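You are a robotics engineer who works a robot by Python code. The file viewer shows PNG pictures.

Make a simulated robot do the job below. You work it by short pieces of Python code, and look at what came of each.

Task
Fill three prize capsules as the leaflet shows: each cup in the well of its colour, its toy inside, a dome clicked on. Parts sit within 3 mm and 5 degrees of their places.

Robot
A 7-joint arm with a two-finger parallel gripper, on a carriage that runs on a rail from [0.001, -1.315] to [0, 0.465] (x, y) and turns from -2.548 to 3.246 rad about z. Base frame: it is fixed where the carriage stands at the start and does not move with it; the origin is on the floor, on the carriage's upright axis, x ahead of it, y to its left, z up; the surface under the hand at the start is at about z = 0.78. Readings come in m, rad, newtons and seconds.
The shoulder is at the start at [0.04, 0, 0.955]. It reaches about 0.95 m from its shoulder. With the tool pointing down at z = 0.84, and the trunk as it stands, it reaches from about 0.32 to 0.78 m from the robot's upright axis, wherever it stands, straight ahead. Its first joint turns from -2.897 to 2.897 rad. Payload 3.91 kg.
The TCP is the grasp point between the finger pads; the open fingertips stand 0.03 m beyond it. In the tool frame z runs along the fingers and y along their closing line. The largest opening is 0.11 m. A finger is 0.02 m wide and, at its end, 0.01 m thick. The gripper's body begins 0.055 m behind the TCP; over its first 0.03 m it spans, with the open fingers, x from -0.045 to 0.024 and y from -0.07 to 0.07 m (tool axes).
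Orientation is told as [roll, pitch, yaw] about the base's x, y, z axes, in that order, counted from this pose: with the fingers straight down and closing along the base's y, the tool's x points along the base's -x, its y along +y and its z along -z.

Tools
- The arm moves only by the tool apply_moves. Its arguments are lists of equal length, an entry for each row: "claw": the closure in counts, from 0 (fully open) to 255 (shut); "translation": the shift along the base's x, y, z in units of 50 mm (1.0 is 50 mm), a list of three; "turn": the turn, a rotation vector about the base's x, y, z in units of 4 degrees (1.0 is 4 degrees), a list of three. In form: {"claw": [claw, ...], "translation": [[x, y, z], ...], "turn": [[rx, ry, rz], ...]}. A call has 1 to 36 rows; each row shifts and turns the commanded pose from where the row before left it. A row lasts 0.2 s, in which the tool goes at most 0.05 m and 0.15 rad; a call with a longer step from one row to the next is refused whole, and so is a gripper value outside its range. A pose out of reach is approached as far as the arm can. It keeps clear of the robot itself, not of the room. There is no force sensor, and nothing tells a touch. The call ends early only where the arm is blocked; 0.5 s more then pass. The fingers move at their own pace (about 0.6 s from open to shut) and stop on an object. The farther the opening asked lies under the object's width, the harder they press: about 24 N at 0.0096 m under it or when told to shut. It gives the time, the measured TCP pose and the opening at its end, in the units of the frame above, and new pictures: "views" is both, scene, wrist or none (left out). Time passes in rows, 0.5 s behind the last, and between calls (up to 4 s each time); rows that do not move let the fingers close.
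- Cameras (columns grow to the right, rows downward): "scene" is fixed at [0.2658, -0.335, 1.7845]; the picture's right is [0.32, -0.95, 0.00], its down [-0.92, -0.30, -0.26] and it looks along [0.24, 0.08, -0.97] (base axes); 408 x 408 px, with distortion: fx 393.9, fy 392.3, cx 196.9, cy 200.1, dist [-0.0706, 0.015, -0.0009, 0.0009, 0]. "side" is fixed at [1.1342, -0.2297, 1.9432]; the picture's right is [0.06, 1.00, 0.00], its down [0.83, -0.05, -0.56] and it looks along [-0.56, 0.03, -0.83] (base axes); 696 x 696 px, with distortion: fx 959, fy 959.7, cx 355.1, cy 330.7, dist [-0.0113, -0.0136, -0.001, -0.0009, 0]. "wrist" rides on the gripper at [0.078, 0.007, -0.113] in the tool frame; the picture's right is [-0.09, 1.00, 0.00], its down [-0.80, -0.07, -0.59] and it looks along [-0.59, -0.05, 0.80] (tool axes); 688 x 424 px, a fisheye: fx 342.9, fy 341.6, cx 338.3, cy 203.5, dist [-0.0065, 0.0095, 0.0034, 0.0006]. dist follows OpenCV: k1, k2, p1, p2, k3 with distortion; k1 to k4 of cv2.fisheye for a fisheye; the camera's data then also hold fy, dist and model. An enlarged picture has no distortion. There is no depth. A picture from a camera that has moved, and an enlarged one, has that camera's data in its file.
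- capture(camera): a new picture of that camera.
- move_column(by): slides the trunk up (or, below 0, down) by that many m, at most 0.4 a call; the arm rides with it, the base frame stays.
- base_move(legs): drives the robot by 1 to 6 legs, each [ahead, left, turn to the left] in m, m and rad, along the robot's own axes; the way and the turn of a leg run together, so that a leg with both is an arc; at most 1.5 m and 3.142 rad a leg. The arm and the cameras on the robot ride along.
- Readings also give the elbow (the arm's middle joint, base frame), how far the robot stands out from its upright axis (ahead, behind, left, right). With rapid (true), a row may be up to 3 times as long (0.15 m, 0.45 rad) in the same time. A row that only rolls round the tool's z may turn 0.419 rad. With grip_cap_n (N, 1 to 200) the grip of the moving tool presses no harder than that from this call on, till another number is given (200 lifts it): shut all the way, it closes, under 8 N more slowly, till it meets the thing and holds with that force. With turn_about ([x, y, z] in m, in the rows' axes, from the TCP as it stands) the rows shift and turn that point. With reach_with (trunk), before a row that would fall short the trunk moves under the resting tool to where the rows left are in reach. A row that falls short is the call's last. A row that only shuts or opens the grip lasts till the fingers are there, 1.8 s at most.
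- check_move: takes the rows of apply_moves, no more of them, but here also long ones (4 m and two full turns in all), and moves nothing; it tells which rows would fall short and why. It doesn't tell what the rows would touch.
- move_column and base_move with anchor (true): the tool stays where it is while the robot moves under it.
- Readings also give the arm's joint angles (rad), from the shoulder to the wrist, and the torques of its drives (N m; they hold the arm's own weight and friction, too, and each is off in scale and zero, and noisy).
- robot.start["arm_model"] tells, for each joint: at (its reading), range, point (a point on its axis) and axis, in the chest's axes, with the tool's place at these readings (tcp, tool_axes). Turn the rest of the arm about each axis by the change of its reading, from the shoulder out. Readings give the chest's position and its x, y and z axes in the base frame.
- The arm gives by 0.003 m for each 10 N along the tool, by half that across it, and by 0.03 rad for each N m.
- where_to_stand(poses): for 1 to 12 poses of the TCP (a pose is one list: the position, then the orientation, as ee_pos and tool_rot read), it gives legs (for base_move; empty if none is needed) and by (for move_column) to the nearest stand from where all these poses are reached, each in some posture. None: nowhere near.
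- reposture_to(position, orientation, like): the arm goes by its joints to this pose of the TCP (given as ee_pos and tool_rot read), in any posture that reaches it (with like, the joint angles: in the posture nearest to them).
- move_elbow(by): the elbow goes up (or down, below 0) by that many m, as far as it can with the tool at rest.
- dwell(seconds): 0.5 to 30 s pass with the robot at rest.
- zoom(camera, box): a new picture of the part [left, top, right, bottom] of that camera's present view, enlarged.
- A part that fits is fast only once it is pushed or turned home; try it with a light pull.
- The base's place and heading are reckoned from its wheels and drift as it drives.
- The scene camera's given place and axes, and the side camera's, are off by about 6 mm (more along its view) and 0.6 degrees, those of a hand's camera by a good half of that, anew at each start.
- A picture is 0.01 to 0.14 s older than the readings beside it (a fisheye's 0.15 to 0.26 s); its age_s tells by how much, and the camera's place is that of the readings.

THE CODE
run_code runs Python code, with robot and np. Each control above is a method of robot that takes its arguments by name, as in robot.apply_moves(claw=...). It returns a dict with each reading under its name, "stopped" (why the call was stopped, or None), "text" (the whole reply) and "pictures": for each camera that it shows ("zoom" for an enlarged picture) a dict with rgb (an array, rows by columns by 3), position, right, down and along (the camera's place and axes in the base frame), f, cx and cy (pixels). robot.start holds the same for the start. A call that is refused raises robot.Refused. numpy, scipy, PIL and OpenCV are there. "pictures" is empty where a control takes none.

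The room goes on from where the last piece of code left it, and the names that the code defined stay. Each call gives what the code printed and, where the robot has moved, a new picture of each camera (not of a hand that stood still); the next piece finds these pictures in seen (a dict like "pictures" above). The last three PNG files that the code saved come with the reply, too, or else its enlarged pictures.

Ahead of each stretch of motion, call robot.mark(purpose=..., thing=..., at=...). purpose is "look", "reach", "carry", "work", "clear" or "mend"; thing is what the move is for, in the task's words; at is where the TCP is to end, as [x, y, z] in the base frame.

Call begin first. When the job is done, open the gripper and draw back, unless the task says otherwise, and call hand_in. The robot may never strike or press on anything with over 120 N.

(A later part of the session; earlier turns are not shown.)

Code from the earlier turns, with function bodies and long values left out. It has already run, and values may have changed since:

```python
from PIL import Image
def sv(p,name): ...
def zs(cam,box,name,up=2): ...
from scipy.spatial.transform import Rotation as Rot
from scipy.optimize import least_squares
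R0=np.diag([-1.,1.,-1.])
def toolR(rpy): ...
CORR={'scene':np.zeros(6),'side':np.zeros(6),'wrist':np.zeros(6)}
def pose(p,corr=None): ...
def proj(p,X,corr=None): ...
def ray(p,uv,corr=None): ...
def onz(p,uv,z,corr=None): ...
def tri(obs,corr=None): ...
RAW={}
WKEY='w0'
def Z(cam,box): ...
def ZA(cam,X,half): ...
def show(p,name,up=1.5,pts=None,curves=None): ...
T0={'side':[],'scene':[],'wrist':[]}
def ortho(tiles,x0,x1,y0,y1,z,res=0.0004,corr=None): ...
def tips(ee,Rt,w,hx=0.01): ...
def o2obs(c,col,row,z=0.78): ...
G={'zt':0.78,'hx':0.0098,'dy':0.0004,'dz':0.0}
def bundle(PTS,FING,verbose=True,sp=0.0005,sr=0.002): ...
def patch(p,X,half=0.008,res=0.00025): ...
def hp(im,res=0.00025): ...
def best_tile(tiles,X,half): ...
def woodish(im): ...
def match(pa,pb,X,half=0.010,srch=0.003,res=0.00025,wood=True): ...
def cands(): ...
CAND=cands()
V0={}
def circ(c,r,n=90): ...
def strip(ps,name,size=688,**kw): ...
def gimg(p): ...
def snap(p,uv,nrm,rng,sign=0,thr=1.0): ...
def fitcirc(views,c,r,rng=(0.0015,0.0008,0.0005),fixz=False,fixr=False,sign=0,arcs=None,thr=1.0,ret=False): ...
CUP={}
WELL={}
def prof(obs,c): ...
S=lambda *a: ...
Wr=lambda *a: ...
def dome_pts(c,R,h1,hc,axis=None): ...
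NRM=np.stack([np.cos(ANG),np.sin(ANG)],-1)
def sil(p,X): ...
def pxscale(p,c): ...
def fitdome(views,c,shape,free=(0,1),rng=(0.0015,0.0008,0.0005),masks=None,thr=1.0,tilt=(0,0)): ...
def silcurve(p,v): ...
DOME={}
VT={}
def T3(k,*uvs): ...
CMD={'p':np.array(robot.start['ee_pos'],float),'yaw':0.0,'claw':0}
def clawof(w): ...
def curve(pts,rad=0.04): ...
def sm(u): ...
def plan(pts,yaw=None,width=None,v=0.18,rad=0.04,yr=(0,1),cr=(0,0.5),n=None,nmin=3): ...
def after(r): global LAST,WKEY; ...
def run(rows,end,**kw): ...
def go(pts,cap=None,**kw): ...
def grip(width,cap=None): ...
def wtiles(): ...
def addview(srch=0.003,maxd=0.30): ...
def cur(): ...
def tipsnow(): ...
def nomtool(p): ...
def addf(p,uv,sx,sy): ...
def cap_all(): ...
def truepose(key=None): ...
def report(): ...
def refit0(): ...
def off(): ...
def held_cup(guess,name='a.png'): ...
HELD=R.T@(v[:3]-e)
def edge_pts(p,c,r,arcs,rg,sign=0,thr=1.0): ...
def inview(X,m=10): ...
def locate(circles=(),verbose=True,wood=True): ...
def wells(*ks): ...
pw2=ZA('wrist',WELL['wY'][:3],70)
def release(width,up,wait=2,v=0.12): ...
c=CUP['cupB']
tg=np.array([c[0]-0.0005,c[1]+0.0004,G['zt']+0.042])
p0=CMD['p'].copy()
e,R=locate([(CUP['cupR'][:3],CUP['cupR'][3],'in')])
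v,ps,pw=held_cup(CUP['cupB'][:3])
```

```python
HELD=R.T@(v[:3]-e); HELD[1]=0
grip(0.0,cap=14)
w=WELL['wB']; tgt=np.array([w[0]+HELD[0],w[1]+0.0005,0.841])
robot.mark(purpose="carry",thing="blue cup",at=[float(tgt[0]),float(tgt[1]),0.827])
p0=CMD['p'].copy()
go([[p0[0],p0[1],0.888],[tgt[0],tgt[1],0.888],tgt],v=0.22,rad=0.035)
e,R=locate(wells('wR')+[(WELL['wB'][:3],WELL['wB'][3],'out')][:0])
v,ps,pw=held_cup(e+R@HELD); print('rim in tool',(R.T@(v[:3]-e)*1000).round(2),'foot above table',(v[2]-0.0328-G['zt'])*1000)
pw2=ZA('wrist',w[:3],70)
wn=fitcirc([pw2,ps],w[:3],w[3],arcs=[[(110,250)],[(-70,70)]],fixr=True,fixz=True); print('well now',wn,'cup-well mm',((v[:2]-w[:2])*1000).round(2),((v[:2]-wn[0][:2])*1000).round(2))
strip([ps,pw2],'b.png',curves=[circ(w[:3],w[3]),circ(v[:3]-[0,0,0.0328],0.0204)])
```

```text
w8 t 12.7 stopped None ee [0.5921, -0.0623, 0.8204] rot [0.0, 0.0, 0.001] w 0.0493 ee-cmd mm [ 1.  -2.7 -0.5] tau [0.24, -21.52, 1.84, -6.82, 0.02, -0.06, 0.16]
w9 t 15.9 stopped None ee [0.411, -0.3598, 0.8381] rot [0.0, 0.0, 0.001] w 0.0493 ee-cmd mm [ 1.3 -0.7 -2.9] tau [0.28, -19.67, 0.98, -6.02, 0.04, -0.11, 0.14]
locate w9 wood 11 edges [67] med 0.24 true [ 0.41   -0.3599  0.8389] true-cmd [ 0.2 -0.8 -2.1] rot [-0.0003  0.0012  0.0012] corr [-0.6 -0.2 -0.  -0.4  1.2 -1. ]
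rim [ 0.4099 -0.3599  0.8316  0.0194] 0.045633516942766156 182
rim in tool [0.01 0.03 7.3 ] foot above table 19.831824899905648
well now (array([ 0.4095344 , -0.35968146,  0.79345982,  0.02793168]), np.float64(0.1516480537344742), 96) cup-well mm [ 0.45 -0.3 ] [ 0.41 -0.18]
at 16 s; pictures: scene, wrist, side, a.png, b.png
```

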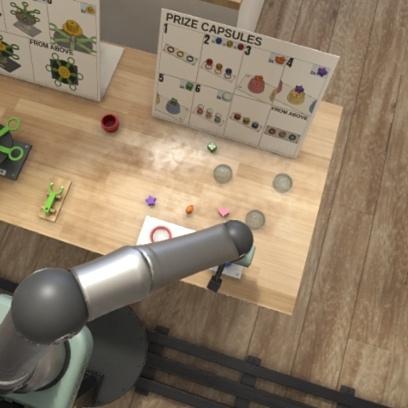

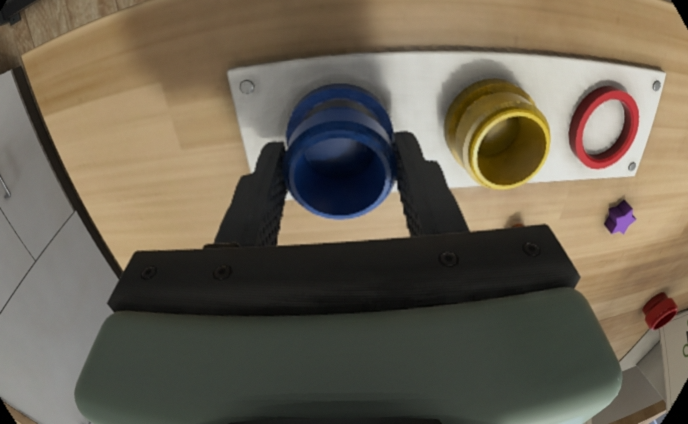

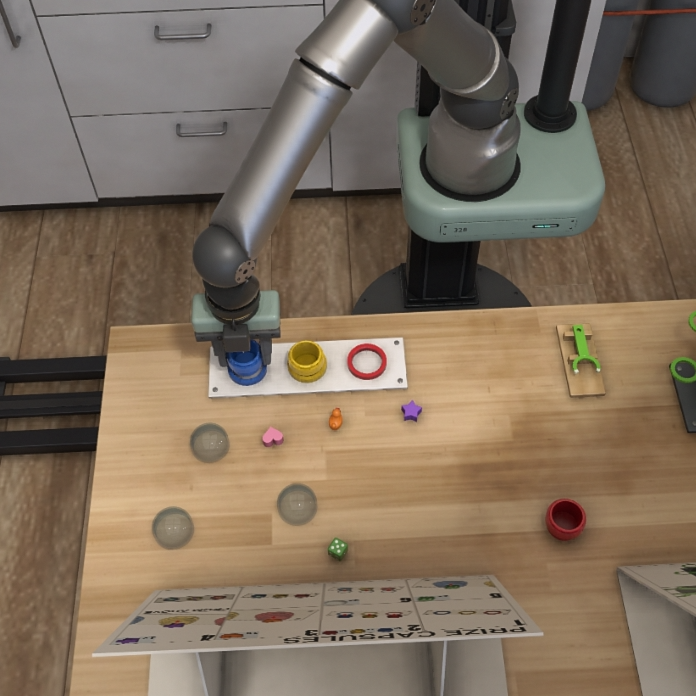

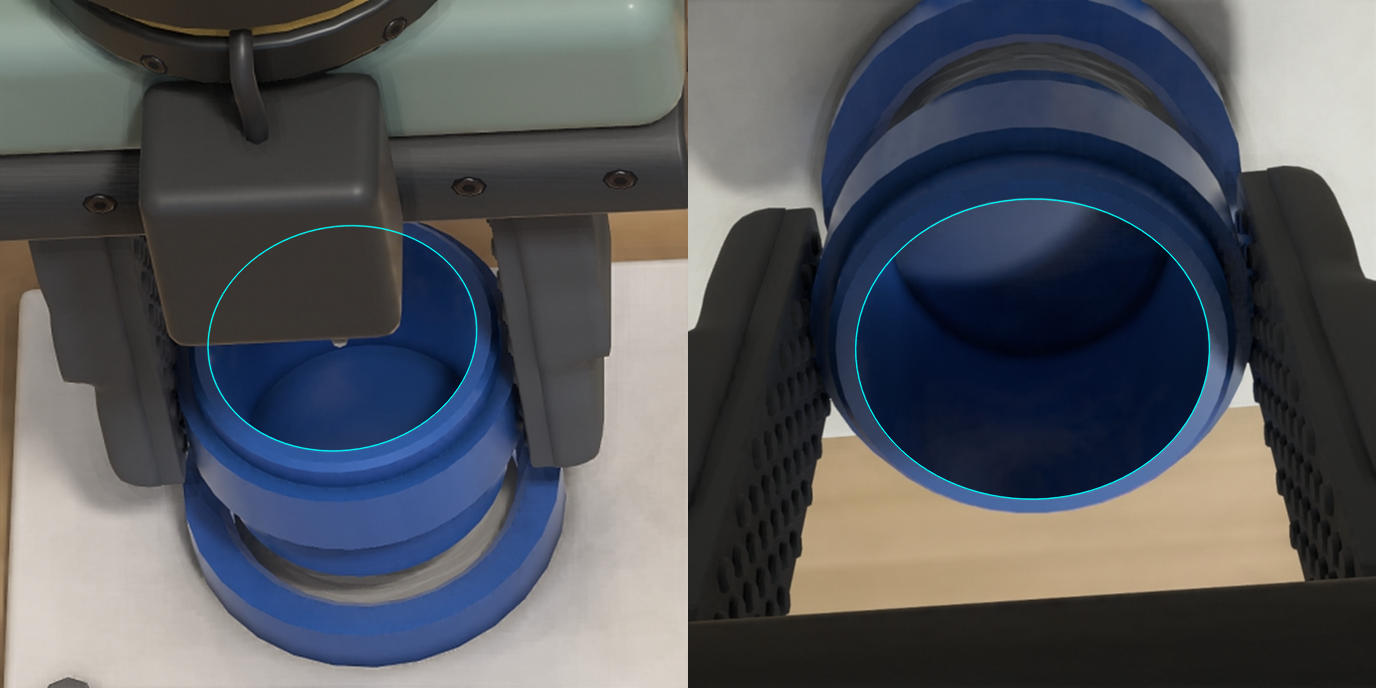

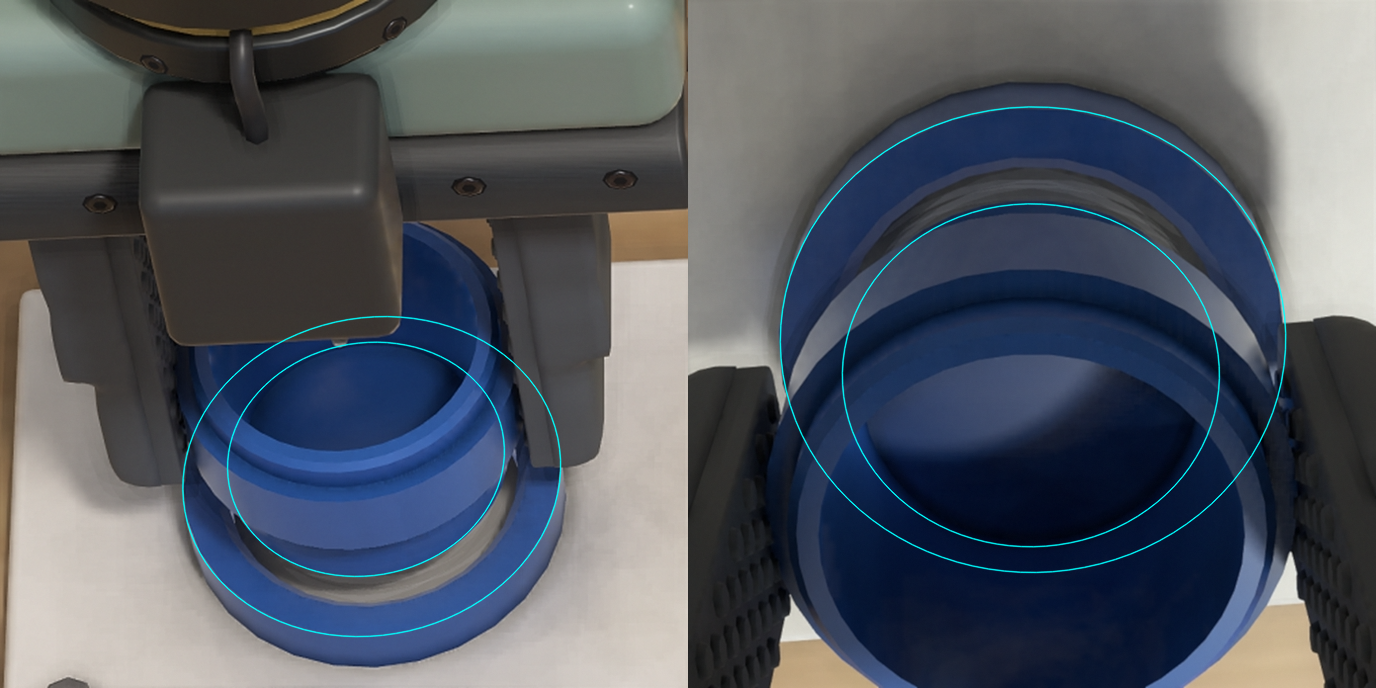

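```python
HELD=R.T@(v[:3]-e)
p0=CMD['p'].copy()
go([p0+[-0.0003,0.0002,-0.0147]],v=0.03)
e,R=locate(wells('wR'))
v,ps,pw=held_cup(e+R@HELD); print('rim in tool',(R.T@(v[:3]-e)*1000).round(2),'foot above table',(v[2]-0.0328-G['zt'])*1000,'cup-well mm',((v[:2]-w[:2])*1000).round(2))
```

```text
w10 t 17.0 stopped None ee [0.4105, -0.3606, 0.8253] rot [0.0, 0.002, 0.001] w 0.0493 ee-cmd mm [ 1.1 -1.7 -1. ] tau [0.2, -20.35, 1.32, -5.73, -0.07, -0.21, 0.17]
locate w10 wood 12 edges [67] med 0.22 true [ 0.4102 -0.3599  0.8274] true-cmd [ 0.8 -1.   1.1] rot [-0.0005  0.0007  0.0011] corr [-0.3 -1.   0.9 -0.4 -0.3 -0.5]
rim [ 0.4108 -0.3598  0.8194  0.0194] 0.12610476403070692 172
rim in tool [-0.56  0.09  8.04] foot above table 7.678031476055169 cup-well mm [ 1.28 -0.25]
at 17 s; pictures: scene, wrist, side, a.png
```

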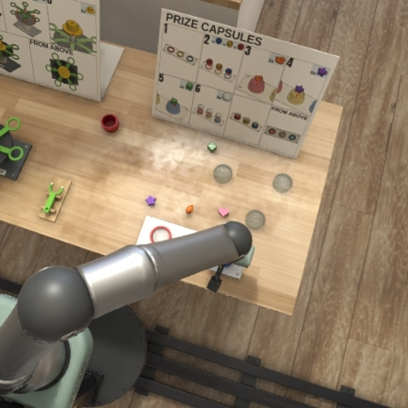

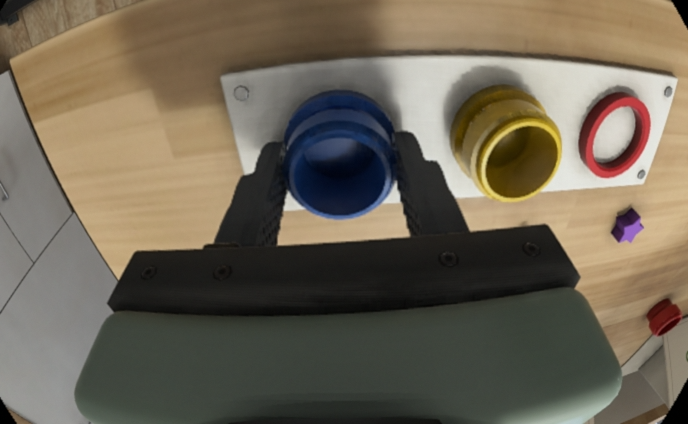

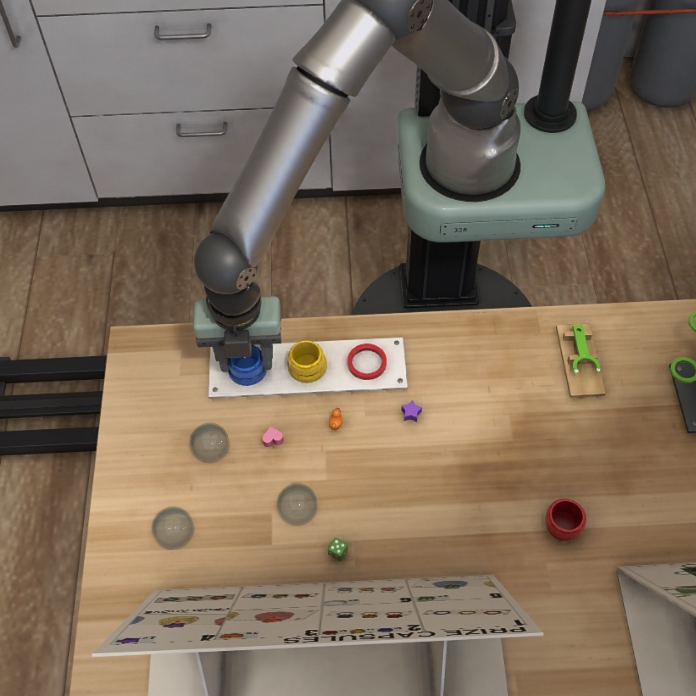

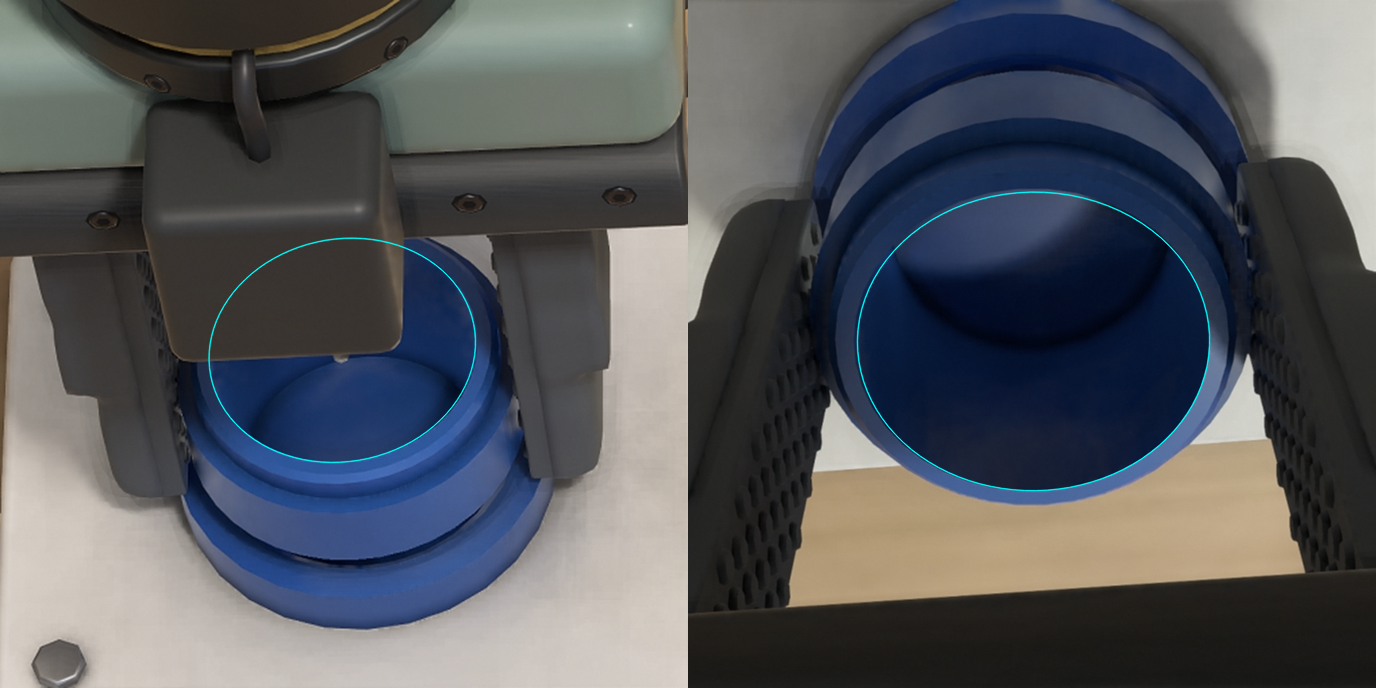

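```python
RIMZ=G['zt']+0.006+0.0329
PL={}
pY=ZA('side',np.r_[WELL['wY'][:2],RIMZ],32)
PL['Y']=fitcirc([pY],np.r_[WELL['wY'][:2],RIMZ],0.0194,sign=1,fixz=True)[0]; print('yellow rim',PL['Y'].round(4),((PL['Y'][:2]-WELL['wY'][:2])*1000).round(2))
def rims(*ks): return [(PL[k][:3],PL[k][3],'in') for k in ks]
e,R=locate(wells('wR')+rims('Y'))
v,ps,pw=held_cup(e+R@HELD); print('rim in tool',(R.T@(v[:3]-e)*1000).round(2),'foot above table',(v[2]-0.0328-G['zt'])*1000,'cup-well mm',((v[:2]-w[:2])*1000).round(2))
print(ps['age_s'],pw['age_s'],robot.capture(camera='side')['text'])
```

```text
yellow rim [ 0.4095 -0.2753  0.8178  0.0194] [ 0.1  -0.59]
locate w10 wood 12 edges [67, 120] med 0.34 true [ 0.4104 -0.3597  0.8276] true-cmd [ 1.  -0.8  1.3] rot [-0.0016  0.0043  0.0004] corr [ 0.3 -0.6  1.3 -1.6  3.2 -1.2]
rim [ 0.4109 -0.3596  0.8196  0.0194] 0.0659497363957734 176
rim in tool [-0.49  0.05  8.  ] foot above table 7.825390110256181 cup-well mm [ 1.39 -0.06]
0.116 0.236 taken
at 17 s; pictures: a.png
```

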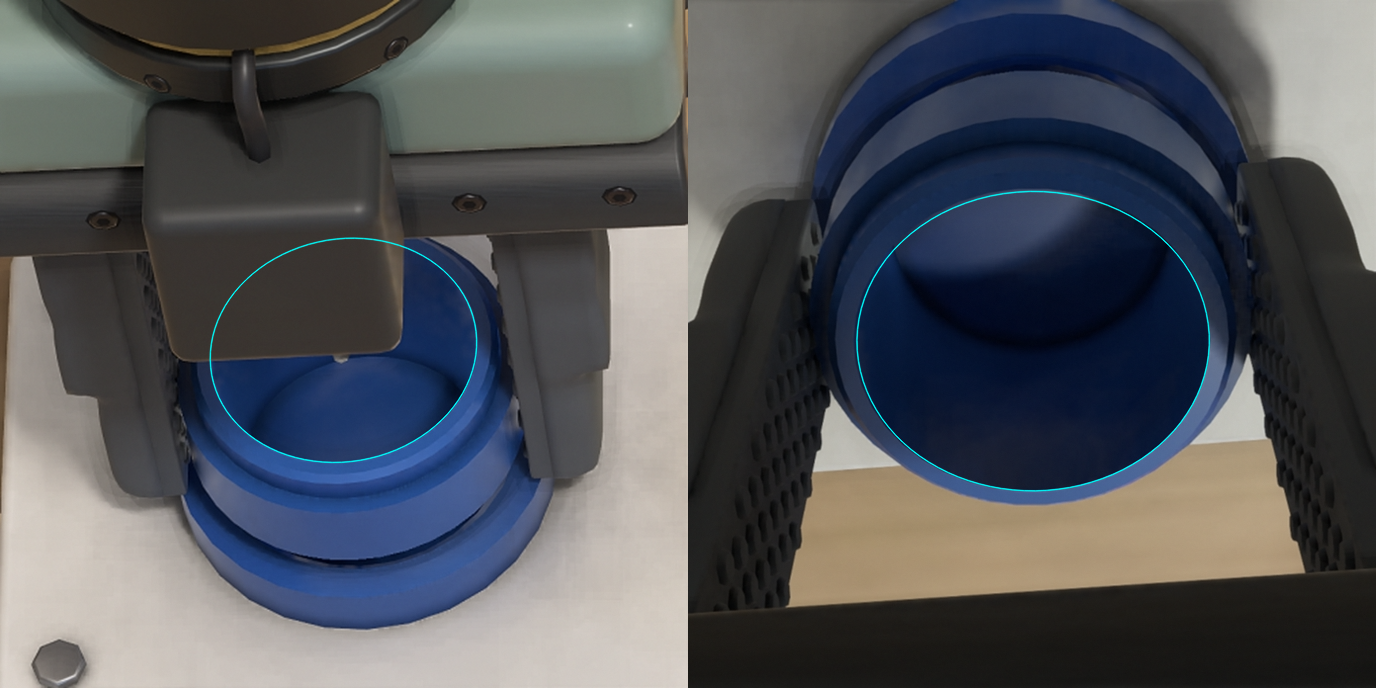

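```python
def wait(s=0.5): after(robot.dwell(seconds=s))
wait()
e,R=locate(wells('wR')+rims('Y'))
v,ps,pw=held_cup(e+R@HELD); print('rim in tool',(R.T@(v[:3]-e)*1000).round(2),'foot above table',(v[2]-0.0328-G['zt'])*1000,'cup-well mm',((v[:2]-w[:2])*1000).round(2))
```

```text
w11 t 17.5 stopped None ee [0.4105, -0.3607, 0.8253] rot [0.0, 0.0, 0.001] w 0.0493 ee-cmd mm [ 1.1 -1.8 -1. ] tau [0.17, -19.4, 1.09, -6.21, 0.01, -0.12, 0.14]
locate w11 wood 11 edges [67, 120] med 0.36 true [ 0.4104 -0.3595  0.8251] true-cmd [ 0.9 -0.7 -1.2] rot [-0.0021  0.0043  0.0003] corr [ 0.5 -0.3 -1.2 -1.7  3.4 -1.1]
rim [ 0.4102 -0.3596  0.8179  0.0194] 0.0340085760449204 172
rim in tool [ 0.17 -0.06  7.15] foot above table 6.176173068474178 cup-well mm [ 0.67 -0.05]
at 17 s; pictures: scene, wrist, side, a.png
```

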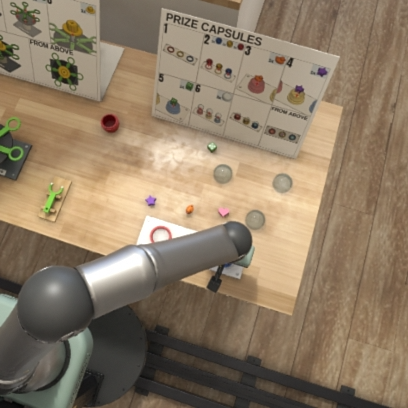

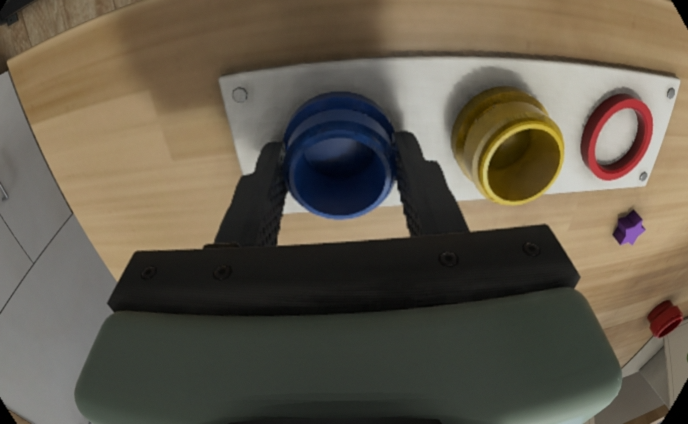

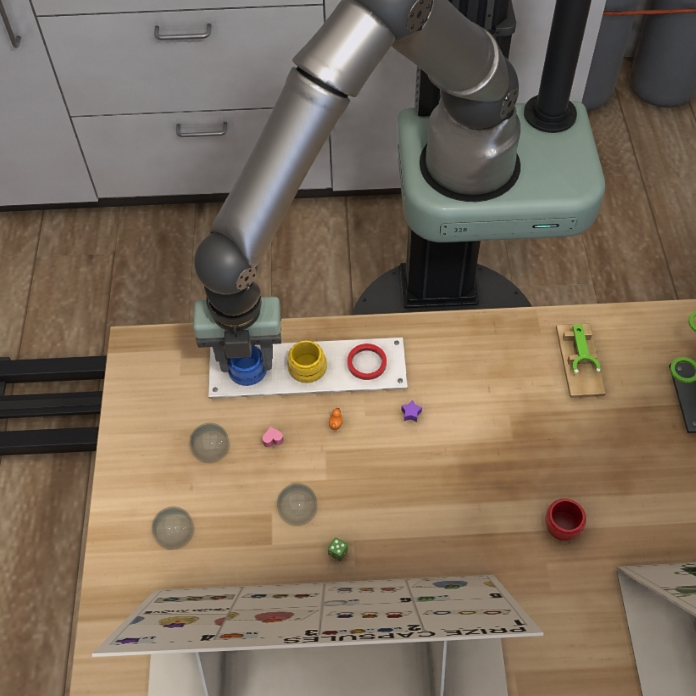

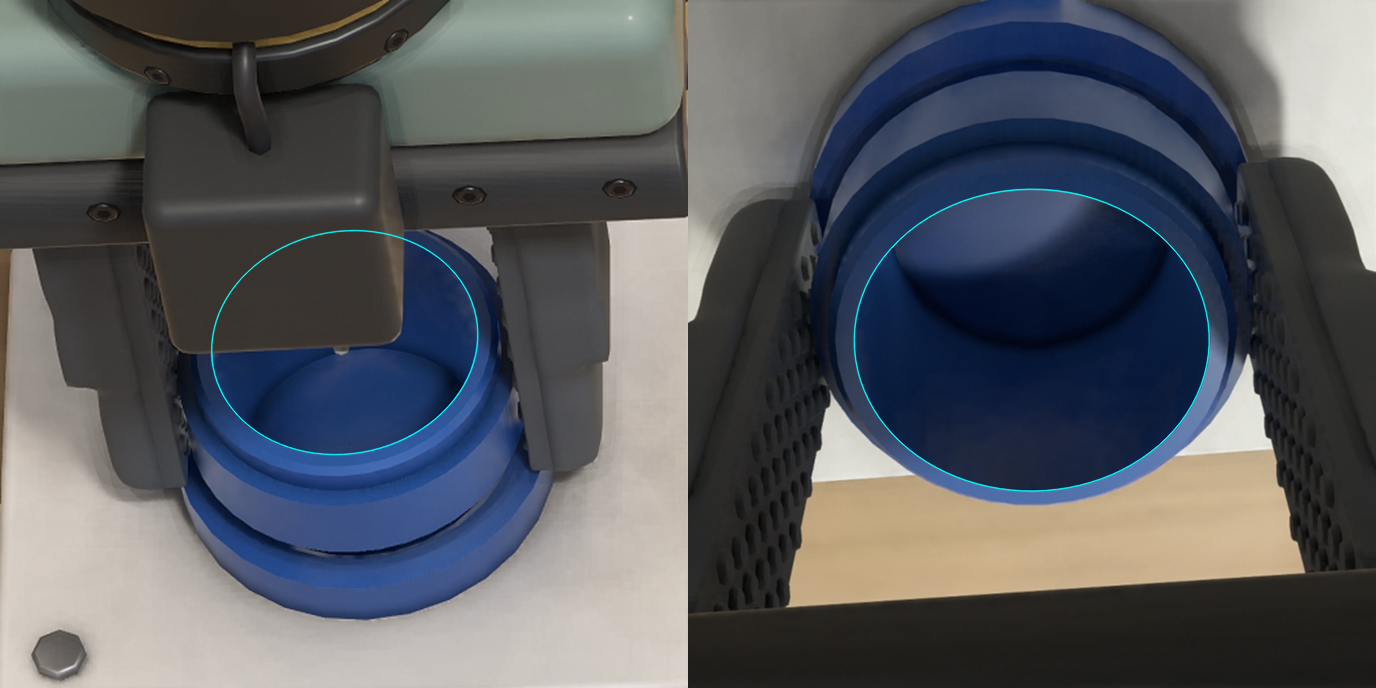

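```python
def go(pts,cap=None,settle=2,**kw):
    rows,end=plan(pts,**kw)
    for _ in range(settle):
        rows['claw'].append(rows['claw'][-1]); rows['translation'].append([0,0,0]); rows['turn'].append([0,0,0])
    return run(rows,end,**({'grip_cap_n':cap} if cap else {}))
robot.mark(purpose="clear",thing="blue cup",at=[float(x) for x in CMD['p']+[0,0,0.035]])
release(0.070,0.035)
c=CUP['cupR']; tg=np.array([c[0]-0.0005,c[1]+0.0008,G['zt']+0.043])
robot.mark(purpose="reach",thing="red cup",at=[float(x) for x in tg])
p0=CMD['p'].copy()
go([[p0[0],p0[1],0.89],[tg[0],tg[1],0.89],tg],v=0.24,rad=0.03)
e,R=locate()
v,ps,pw=held_cup(CUP['cupR'][:3]); print('rim in tool',(R.T@(v[:3]-e)*1000).round(2))
```

```text
w12 t 19.1 stopped None ee [0.4116, -0.3599, 0.8602] rot [0.0, 0.0, -0.001] w 0.0701 ee-cmd mm [ 2.2 -1.  -1.1] tau [0.26, -18.91, 1.19, -6.57, 0.04, -0.06, 0.1]
w13 t 22.8 stopped None ee [0.668, 0.0485, 0.8212] rot [0.0, 0.002, 0.001] w 0.0701 ee-cmd mm [ 1.9 -0.9 -0.7] tau [0.43, -25.02, 1.65, -6.85, 0.06, -0.11, 0.11]
locate w13 wood 15 edges [] med 0.25 true [0.667  0.049  0.8202] true-cmd [ 0.9 -0.4 -1.7] rot [-0.      0.002   0.0003] corr [-0.  -0.1 -0.2  0.9  0.6 -1.2]
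rim [0.6666 0.0485 0.8119 0.0194] 0.032004221850841924 180
rim in tool [ 0.37 -0.41  8.33]
at 23 s; pictures: scene, wrist, side, a.png
```

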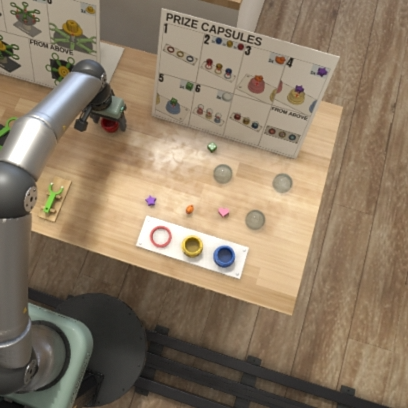

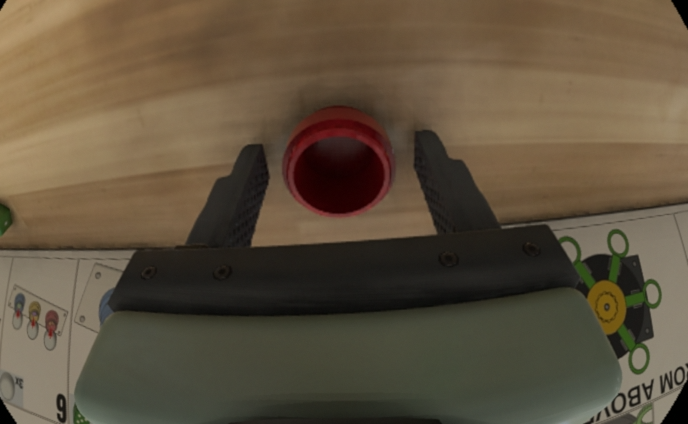

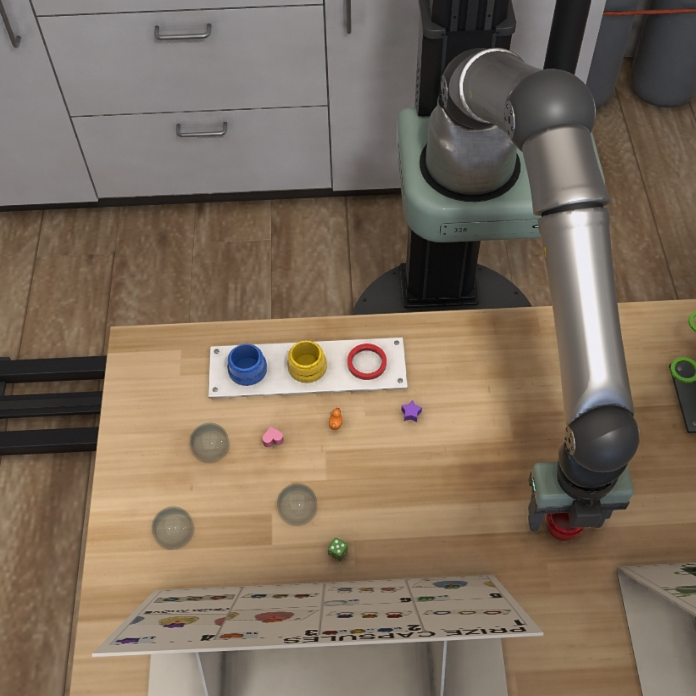

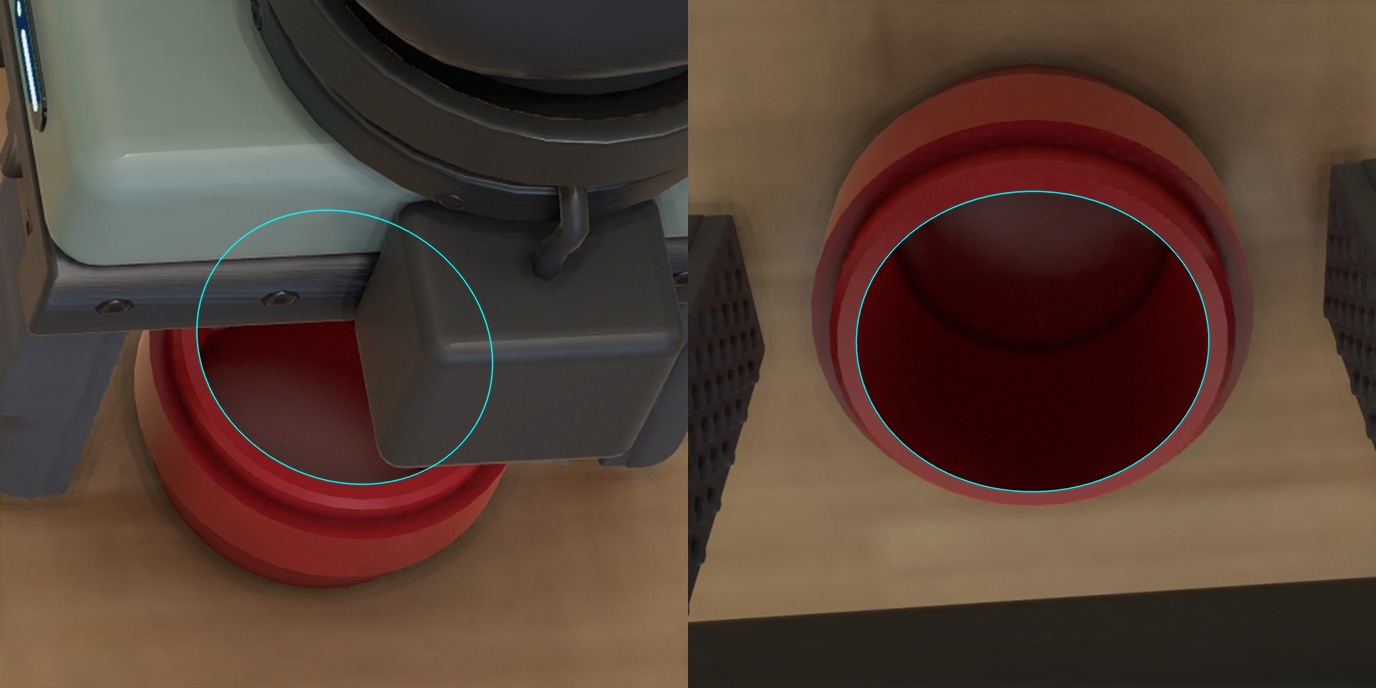

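```python
for k,wk in (('Y','wY'),('B','wB')):
    g=np.r_[WELL[wk][:2],RIMZ]
    PL[k],er,n=fitcirc([ZA('side',g,32),ZA('scene',g,20)],g,0.0194,sign=1); print(k,PL[k].round(4),((PL[k][:2]-WELL[wk][:2])*1000).round(2),er)
HELD=R.T@(v[:3]-e); HELD[1]=0
grip(0.0,cap=14)
w=WELL['wR']; tgt=np.array([w[0]+HELD[0]-0.0006,w[1]+0.0006,0.841])
robot.mark(purpose="carry",thing="red cup",at=[float(tgt[0]),float(tgt[1]),0.827])
p0=CMD['p'].copy()
go([[p0[0],p0[1],0.885],[tgt[0],tgt[1],0.885],tgt],v=0.22,rad=0.035)
e,R=locate(rims('Y','B'))
v,ps,pw=held_cup(e+R@HELD); print('rim in tool',(R.T@(v[:3]-e)*1000).round(2),'foot above table',(v[2]-0.0328-G['zt'])*1000,'cup-well mm',((v[:2]-w[:2])*1000).round(2))
pw2=ZA('wrist',w[:3],70)
strip([ps,pw2],'a.png',curves=[circ(w[:3],w[3]),circ(v[:3]-[0,0,0.0328],0.0204),circ(v[:3],v[3])])
```

```text
Y [ 0.4094 -0.2753  0.8176  0.0194] [-0.06 -0.69] 0.055501249999378305
B [ 0.41   -0.3598  0.8176  0.0194] [ 0.5  -0.26] 0.037725323943473346
w14 t 24.0 stopped None ee [0.668, 0.0485, 0.8212] rot [0.0, 0.002, 0.001] w 0.0491 ee-cmd mm [ 1.9 -0.9 -0.7] tau [0.25, -24.28, 1.73, -7.07, 0.05, -0.12, 0.18]
w15 t 27.3 stopped None ee [0.4095, -0.1903, 0.8406] rot [0.0, 0.002, 0.001] w 0.0491 ee-cmd mm [ 0.4 -1.2 -0.4] tau [0.26, -15.25, 1.49, -6.14, 0.02, -0.13, 0.16]
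locate w15 wood 15 edges [120, 120] med 0.26 true [ 0.4093 -0.19    0.8391] true-cmd [ 0.1 -0.9 -1.9] rot [0.0005 0.0003 0.0003] corr [-0.3  0.5 -0.7  1.4  0.1 -1.5]
rim [ 0.4089 -0.19    0.8306  0.0194] 0.029328617920581362 182
rim in tool [0.31 0.   8.46] foot above table 18.9012496811658 cup-well mm [-0.43 -0.27]
at 27 s; pictures: scene, wrist, side, a.png
```

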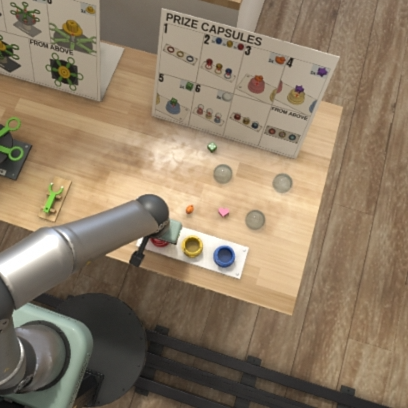

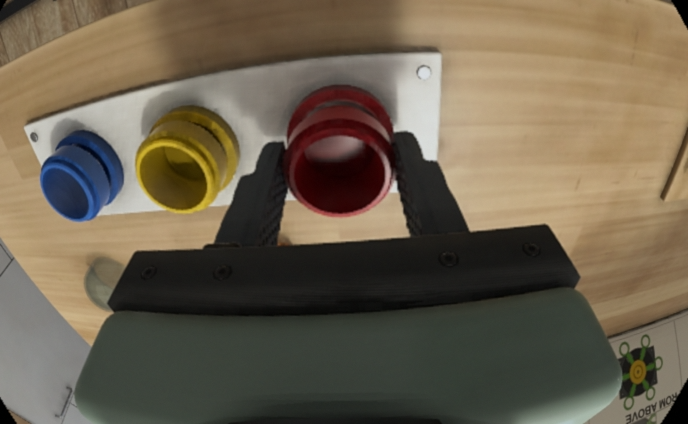

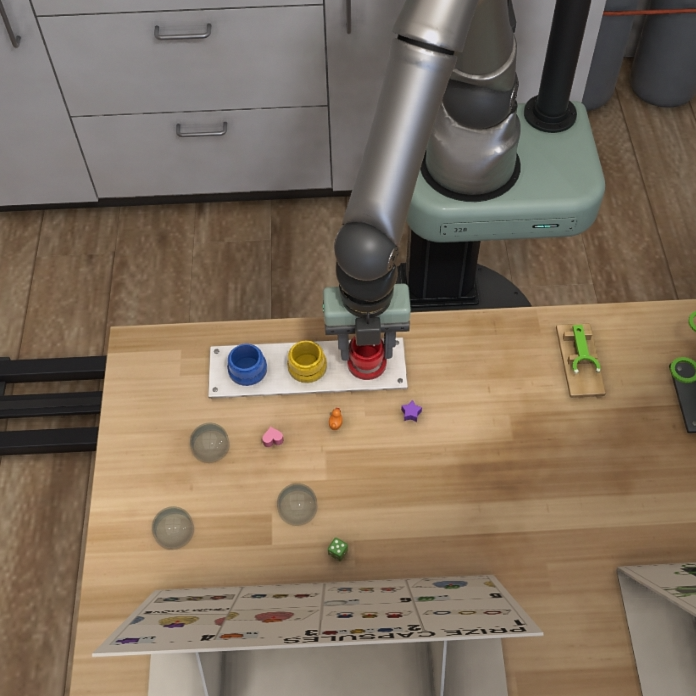

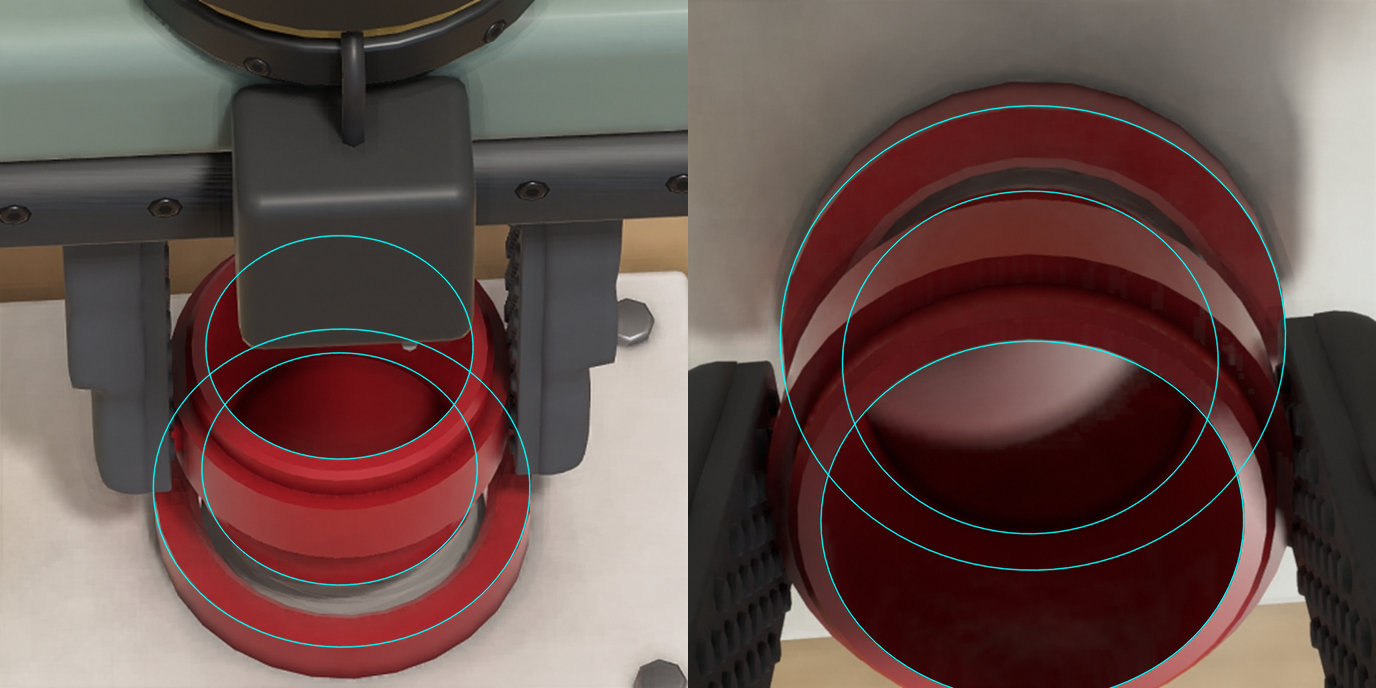

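```python
HELD=R.T@(v[:3]-e)
p0=CMD['p'].copy()
go([p0+[0.0001,0.0002,-0.0137]],v=0.03)
e,R=locate(rims('Y','B'))
v,ps,pw=held_cup(e+R@HELD); print('rim in tool',(R.T@(v[:3]-e)*1000).round(2),'foot above table',(v[2]-0.0328-G['zt'])*1000,'cup-well mm',((v[:2]-w[:2])*1000).round(2))
head=T3('duck',(264.5,198),(738,274),(1253.5,238)); tail=T3('duck',(235.5,332),(801,190.5),(1261,342)); beak=T3('duck',(279,143),(706,322),(1256,178))
body=T3('duck',(256,287),(762,259),(1270,268))
dc=T3('die',(246,253.5),(753,231),(1252.5,266.5))
def duck_body(c,yaw,a,b,h1,hc):
    t=np.linspace(0,2*np.pi,120,endpoint=False); ph=np.linspace(0,np.pi/2,25)
    L=np.concatenate([np.stack([a*s*np.cos(t),b*s*np.sin(t),z+0*t],-1) for s,z in [(1,0)]+[(np.cos(q),h1+hc*np.sin(q)) for q in ph]])
    return Rot.from_euler('z',yaw).apply(L)+c
def hullcurve(p,X):
    i=(proj(p,X)@NRM.T).argmax(0); return X[np.r_[i,i[0]]]
pv=np.array([body[0],body[1],np.radians(164.6),0.0142,0.0092,0.005,0.007])
mk=lambda u:duck_body(np.r_[u[:2],G['zt']],*u[2:])
vs=[VT['duck',c] for c in ('side','scene','wrist')]
for rg in (0.001,0.0007,0.0004):
    E=[]
    for p in vs:
        uv,_=sil(p,mk(pv)); sc=pxscale(p,body); ee_,ok=snap(p,uv,NRM,max(2,rg*sc),0,2.0)
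        for q,r_ in ((head,0.0072),(tail,0.004),(beak,0.004)): ok&=np.linalg.norm(uv-proj(p,q),axis=1)>r_*sc
        E.append(((ee_*NRM).sum(1),ok,sc))
    s=least_squares(lambda u:np.concatenate([((sil(p,mk(u))[1]-d)/sc)[ok] for p,(d,ok,sc) in zip(vs,E)]),pv,loss='cauchy',f_scale=0.00015,x_scale=[1e-3,1e-3,0.05,1e-3,1e-3,1e-3,1e-3]); pv=s.x
print(pv.round(4),np.degrees(pv[2]),np.median(np.abs(s.fun)))
Image.fromarray(np.hstack([show(p,None,500/p['rgb'].shape[0],curves=[hullcurve(p,mk(pv))]) for p in vs])).save('b.png')
```

```text
w16 t 28.6 stopped None ee [0.4111, -0.1895, 0.8273] rot [0.0, 0.0, 0.001] w 0.0491 ee-cmd mm [ 1.9 -0.6  0. ] tau [0.16, -15.15, 1.19, -4.6, 0.04, -0.21, 0.14]
locate w16 wood 16 edges [120, 120] med 0.18 true [ 0.4104 -0.1888  0.8261] true-cmd [ 1.1  0.1 -1.2] rot [ 0.0002  0.0005 -0.0002] corr [-0.5  0.5 -0.8  0.7 -1.5 -1.2]
rim [ 0.41   -0.1888  0.8177  0.0194] 0.027821608814114496 177
rim in tool [0.31 0.   8.46] foot above table 5.921503323430999 cup-well mm [0.68 0.93]
duck [ 0.4954 -0.2363  0.797 ] [0.2  0.21 0.09]
duck [ 0.5113 -0.2406  0.7914] [0.13 0.15 0.06]
duck [ 0.4873 -0.234   0.7964] [0.13 0.28 0.22]
duck [ 0.5012 -0.2379  0.7847] [0.13 0.14 0.14]
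die [ 0.6867 -0.242   0.7989] [0.11 0.31 0.26]
[ 0.5008 -0.2379  2.8866  0.0131  0.0088  0.0096  0.0002] 165.39239896635945 8.227348211526487e-05
at 29 s; pictures: scene, wrist, side, a.png, b.png
```

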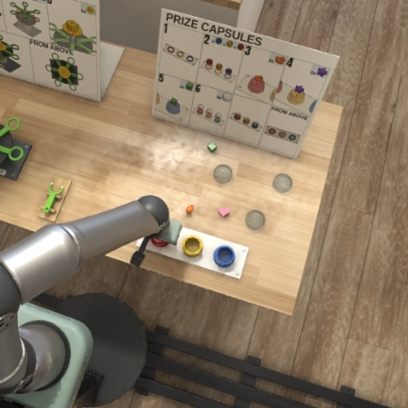

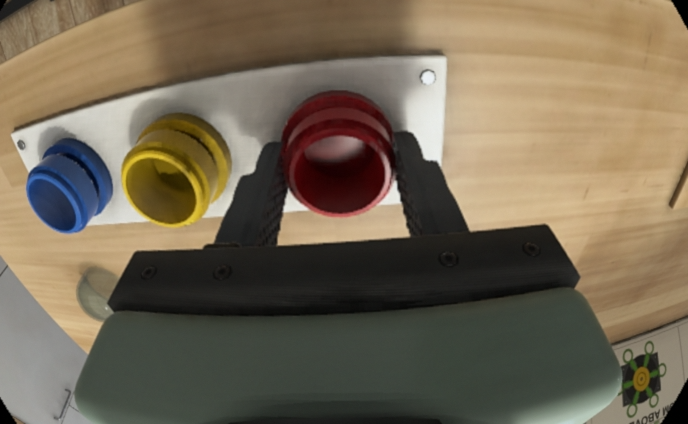

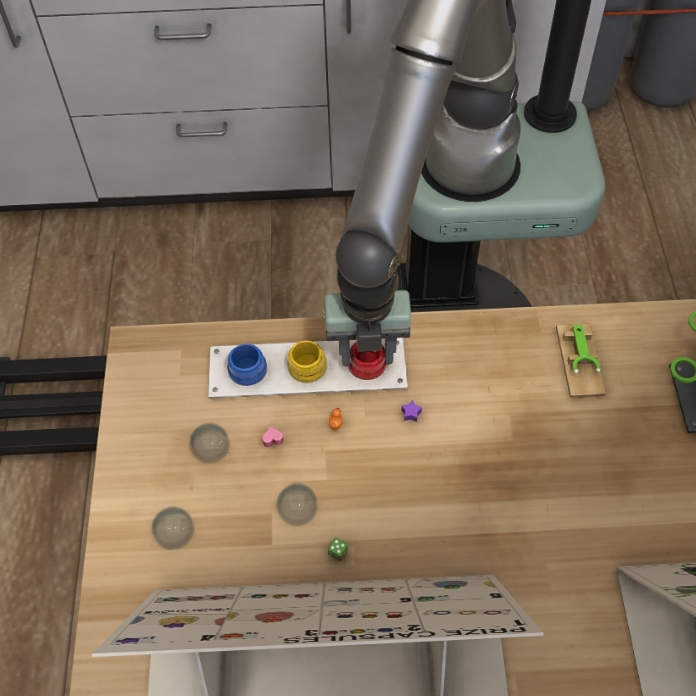

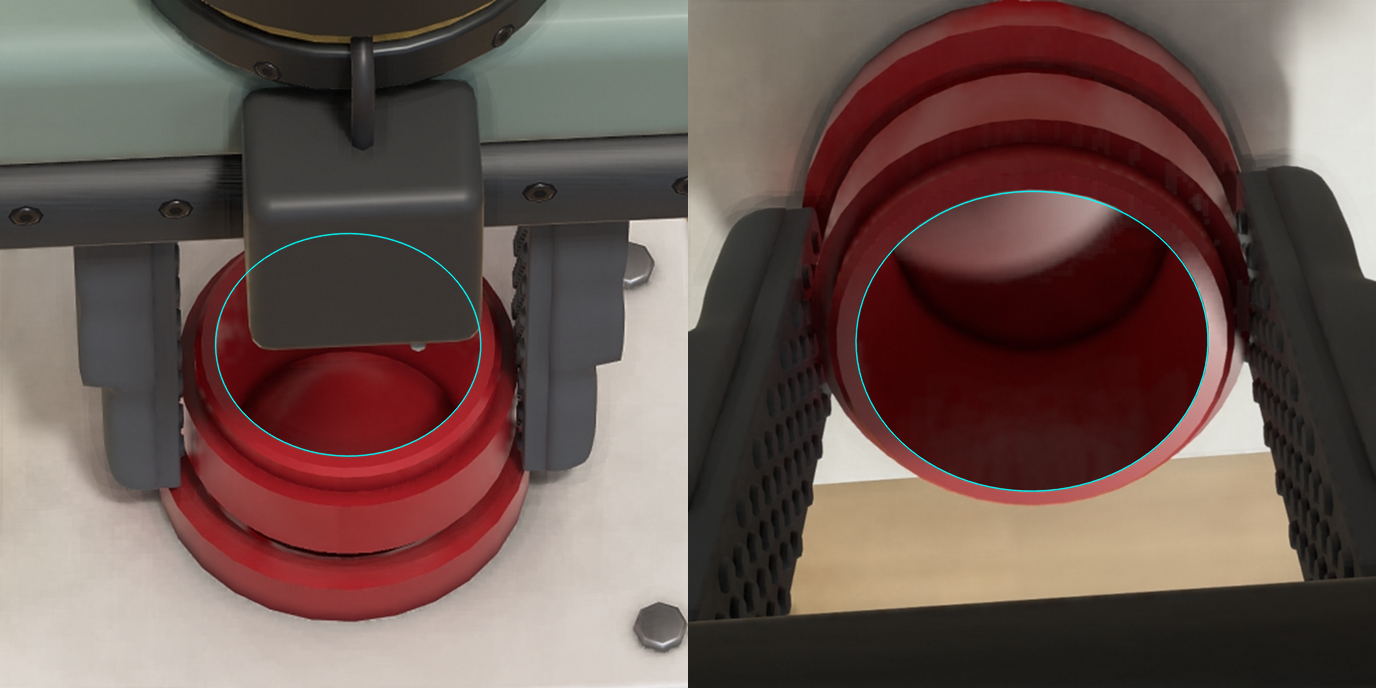

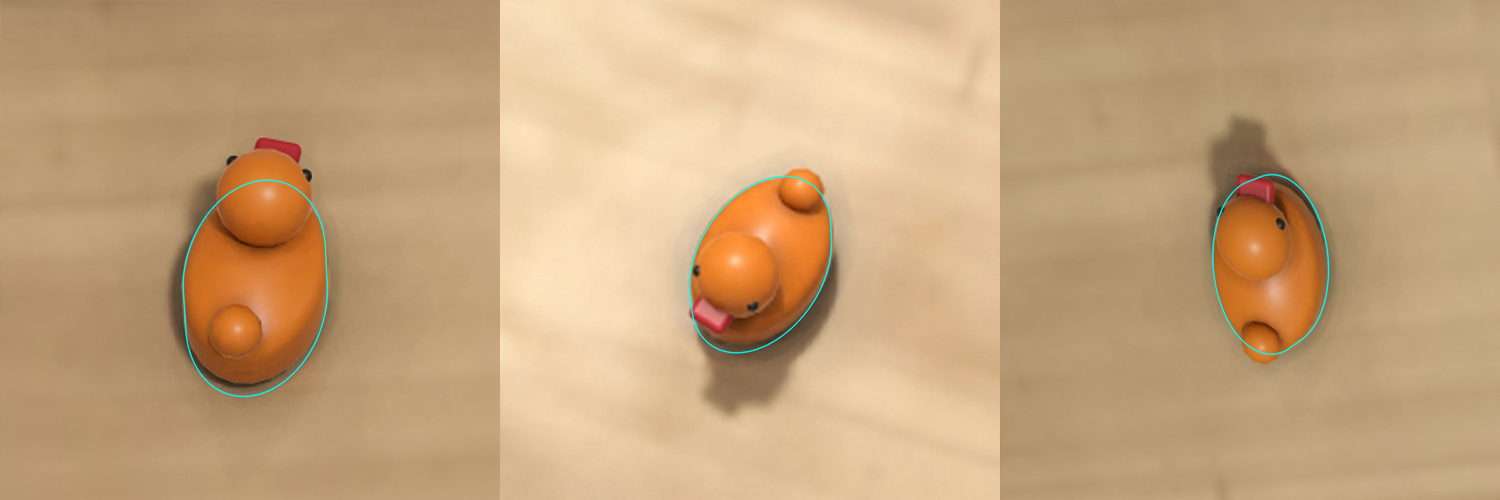

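```python
robot.mark(purpose="clear",thing="red cup",at=[float(x) for x in CMD['p']+[0,0,0.035]])
release(0.066,0.035)
OFF=np.array([-0.0007,0.0006,0.0015])
DUCK=np.array([0.5010,-0.2379]); tg=np.r_[DUCK,G['zt']+0.003+0.03]+OFF
robot.mark(purpose="reach",thing="duck",at=[float(x) for x in tg])
p0=CMD['p'].copy()
go([[p0[0],p0[1],0.872],[tg[0],tg[1],0.872],tg],v=0.15,rad=0.03,yaw=-15.2,width=0.036,yr=(0,0.75),cr=(0.1,0.6))
g=np.r_[WELL['wR'][:2],RIMZ]
e,R=locate(rims('Y','B'))
print('duck in tool',(R.T@(np.r_[DUCK,G['zt']]-e)*1000).round(2))
ps=ZA('side',np.r_[DUCK,0.79],28); pw=ZA('wrist',np.r_[DUCK,0.79],60)
strip([ps,pw],'a.png',pts=np.vstack([tipsnow(),head,tail]))
```

```text
w17 t 30.2 stopped None ee [0.4107, -0.19, 0.8628] rot [0.0, 0.0, 0.001] w 0.0659 ee-cmd mm [ 1.5 -1.1  0.5] tau [0.57, -14.13, 1.48, -5.98, 0.03, -0.1, 0.09]
w18 t 32.1 stopped None ee [0.4998, -0.2399, 0.8142] rot [0.001, -0.002, -0.269] w 0.036 ee-cmd mm [-0.5 -2.6  0.8] tau [-0.16, -20.66, 1.13, -5.73, 0.05, -0.25, 0.11]
locate w18 wood 9 edges [104, 115] med 0.12 true [ 0.5001 -0.2391  0.8114] true-cmd [-0.2 -1.8 -2. ] rot [ 0.0008  0.0003 -0.0033] corr [-1.1 -1.3 -1.   1.4 -0.5 -2.1]
duck in tool [-0.5   1.4  32.51]
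at 32 s; pictures: scene, wrist, side, a.png
```

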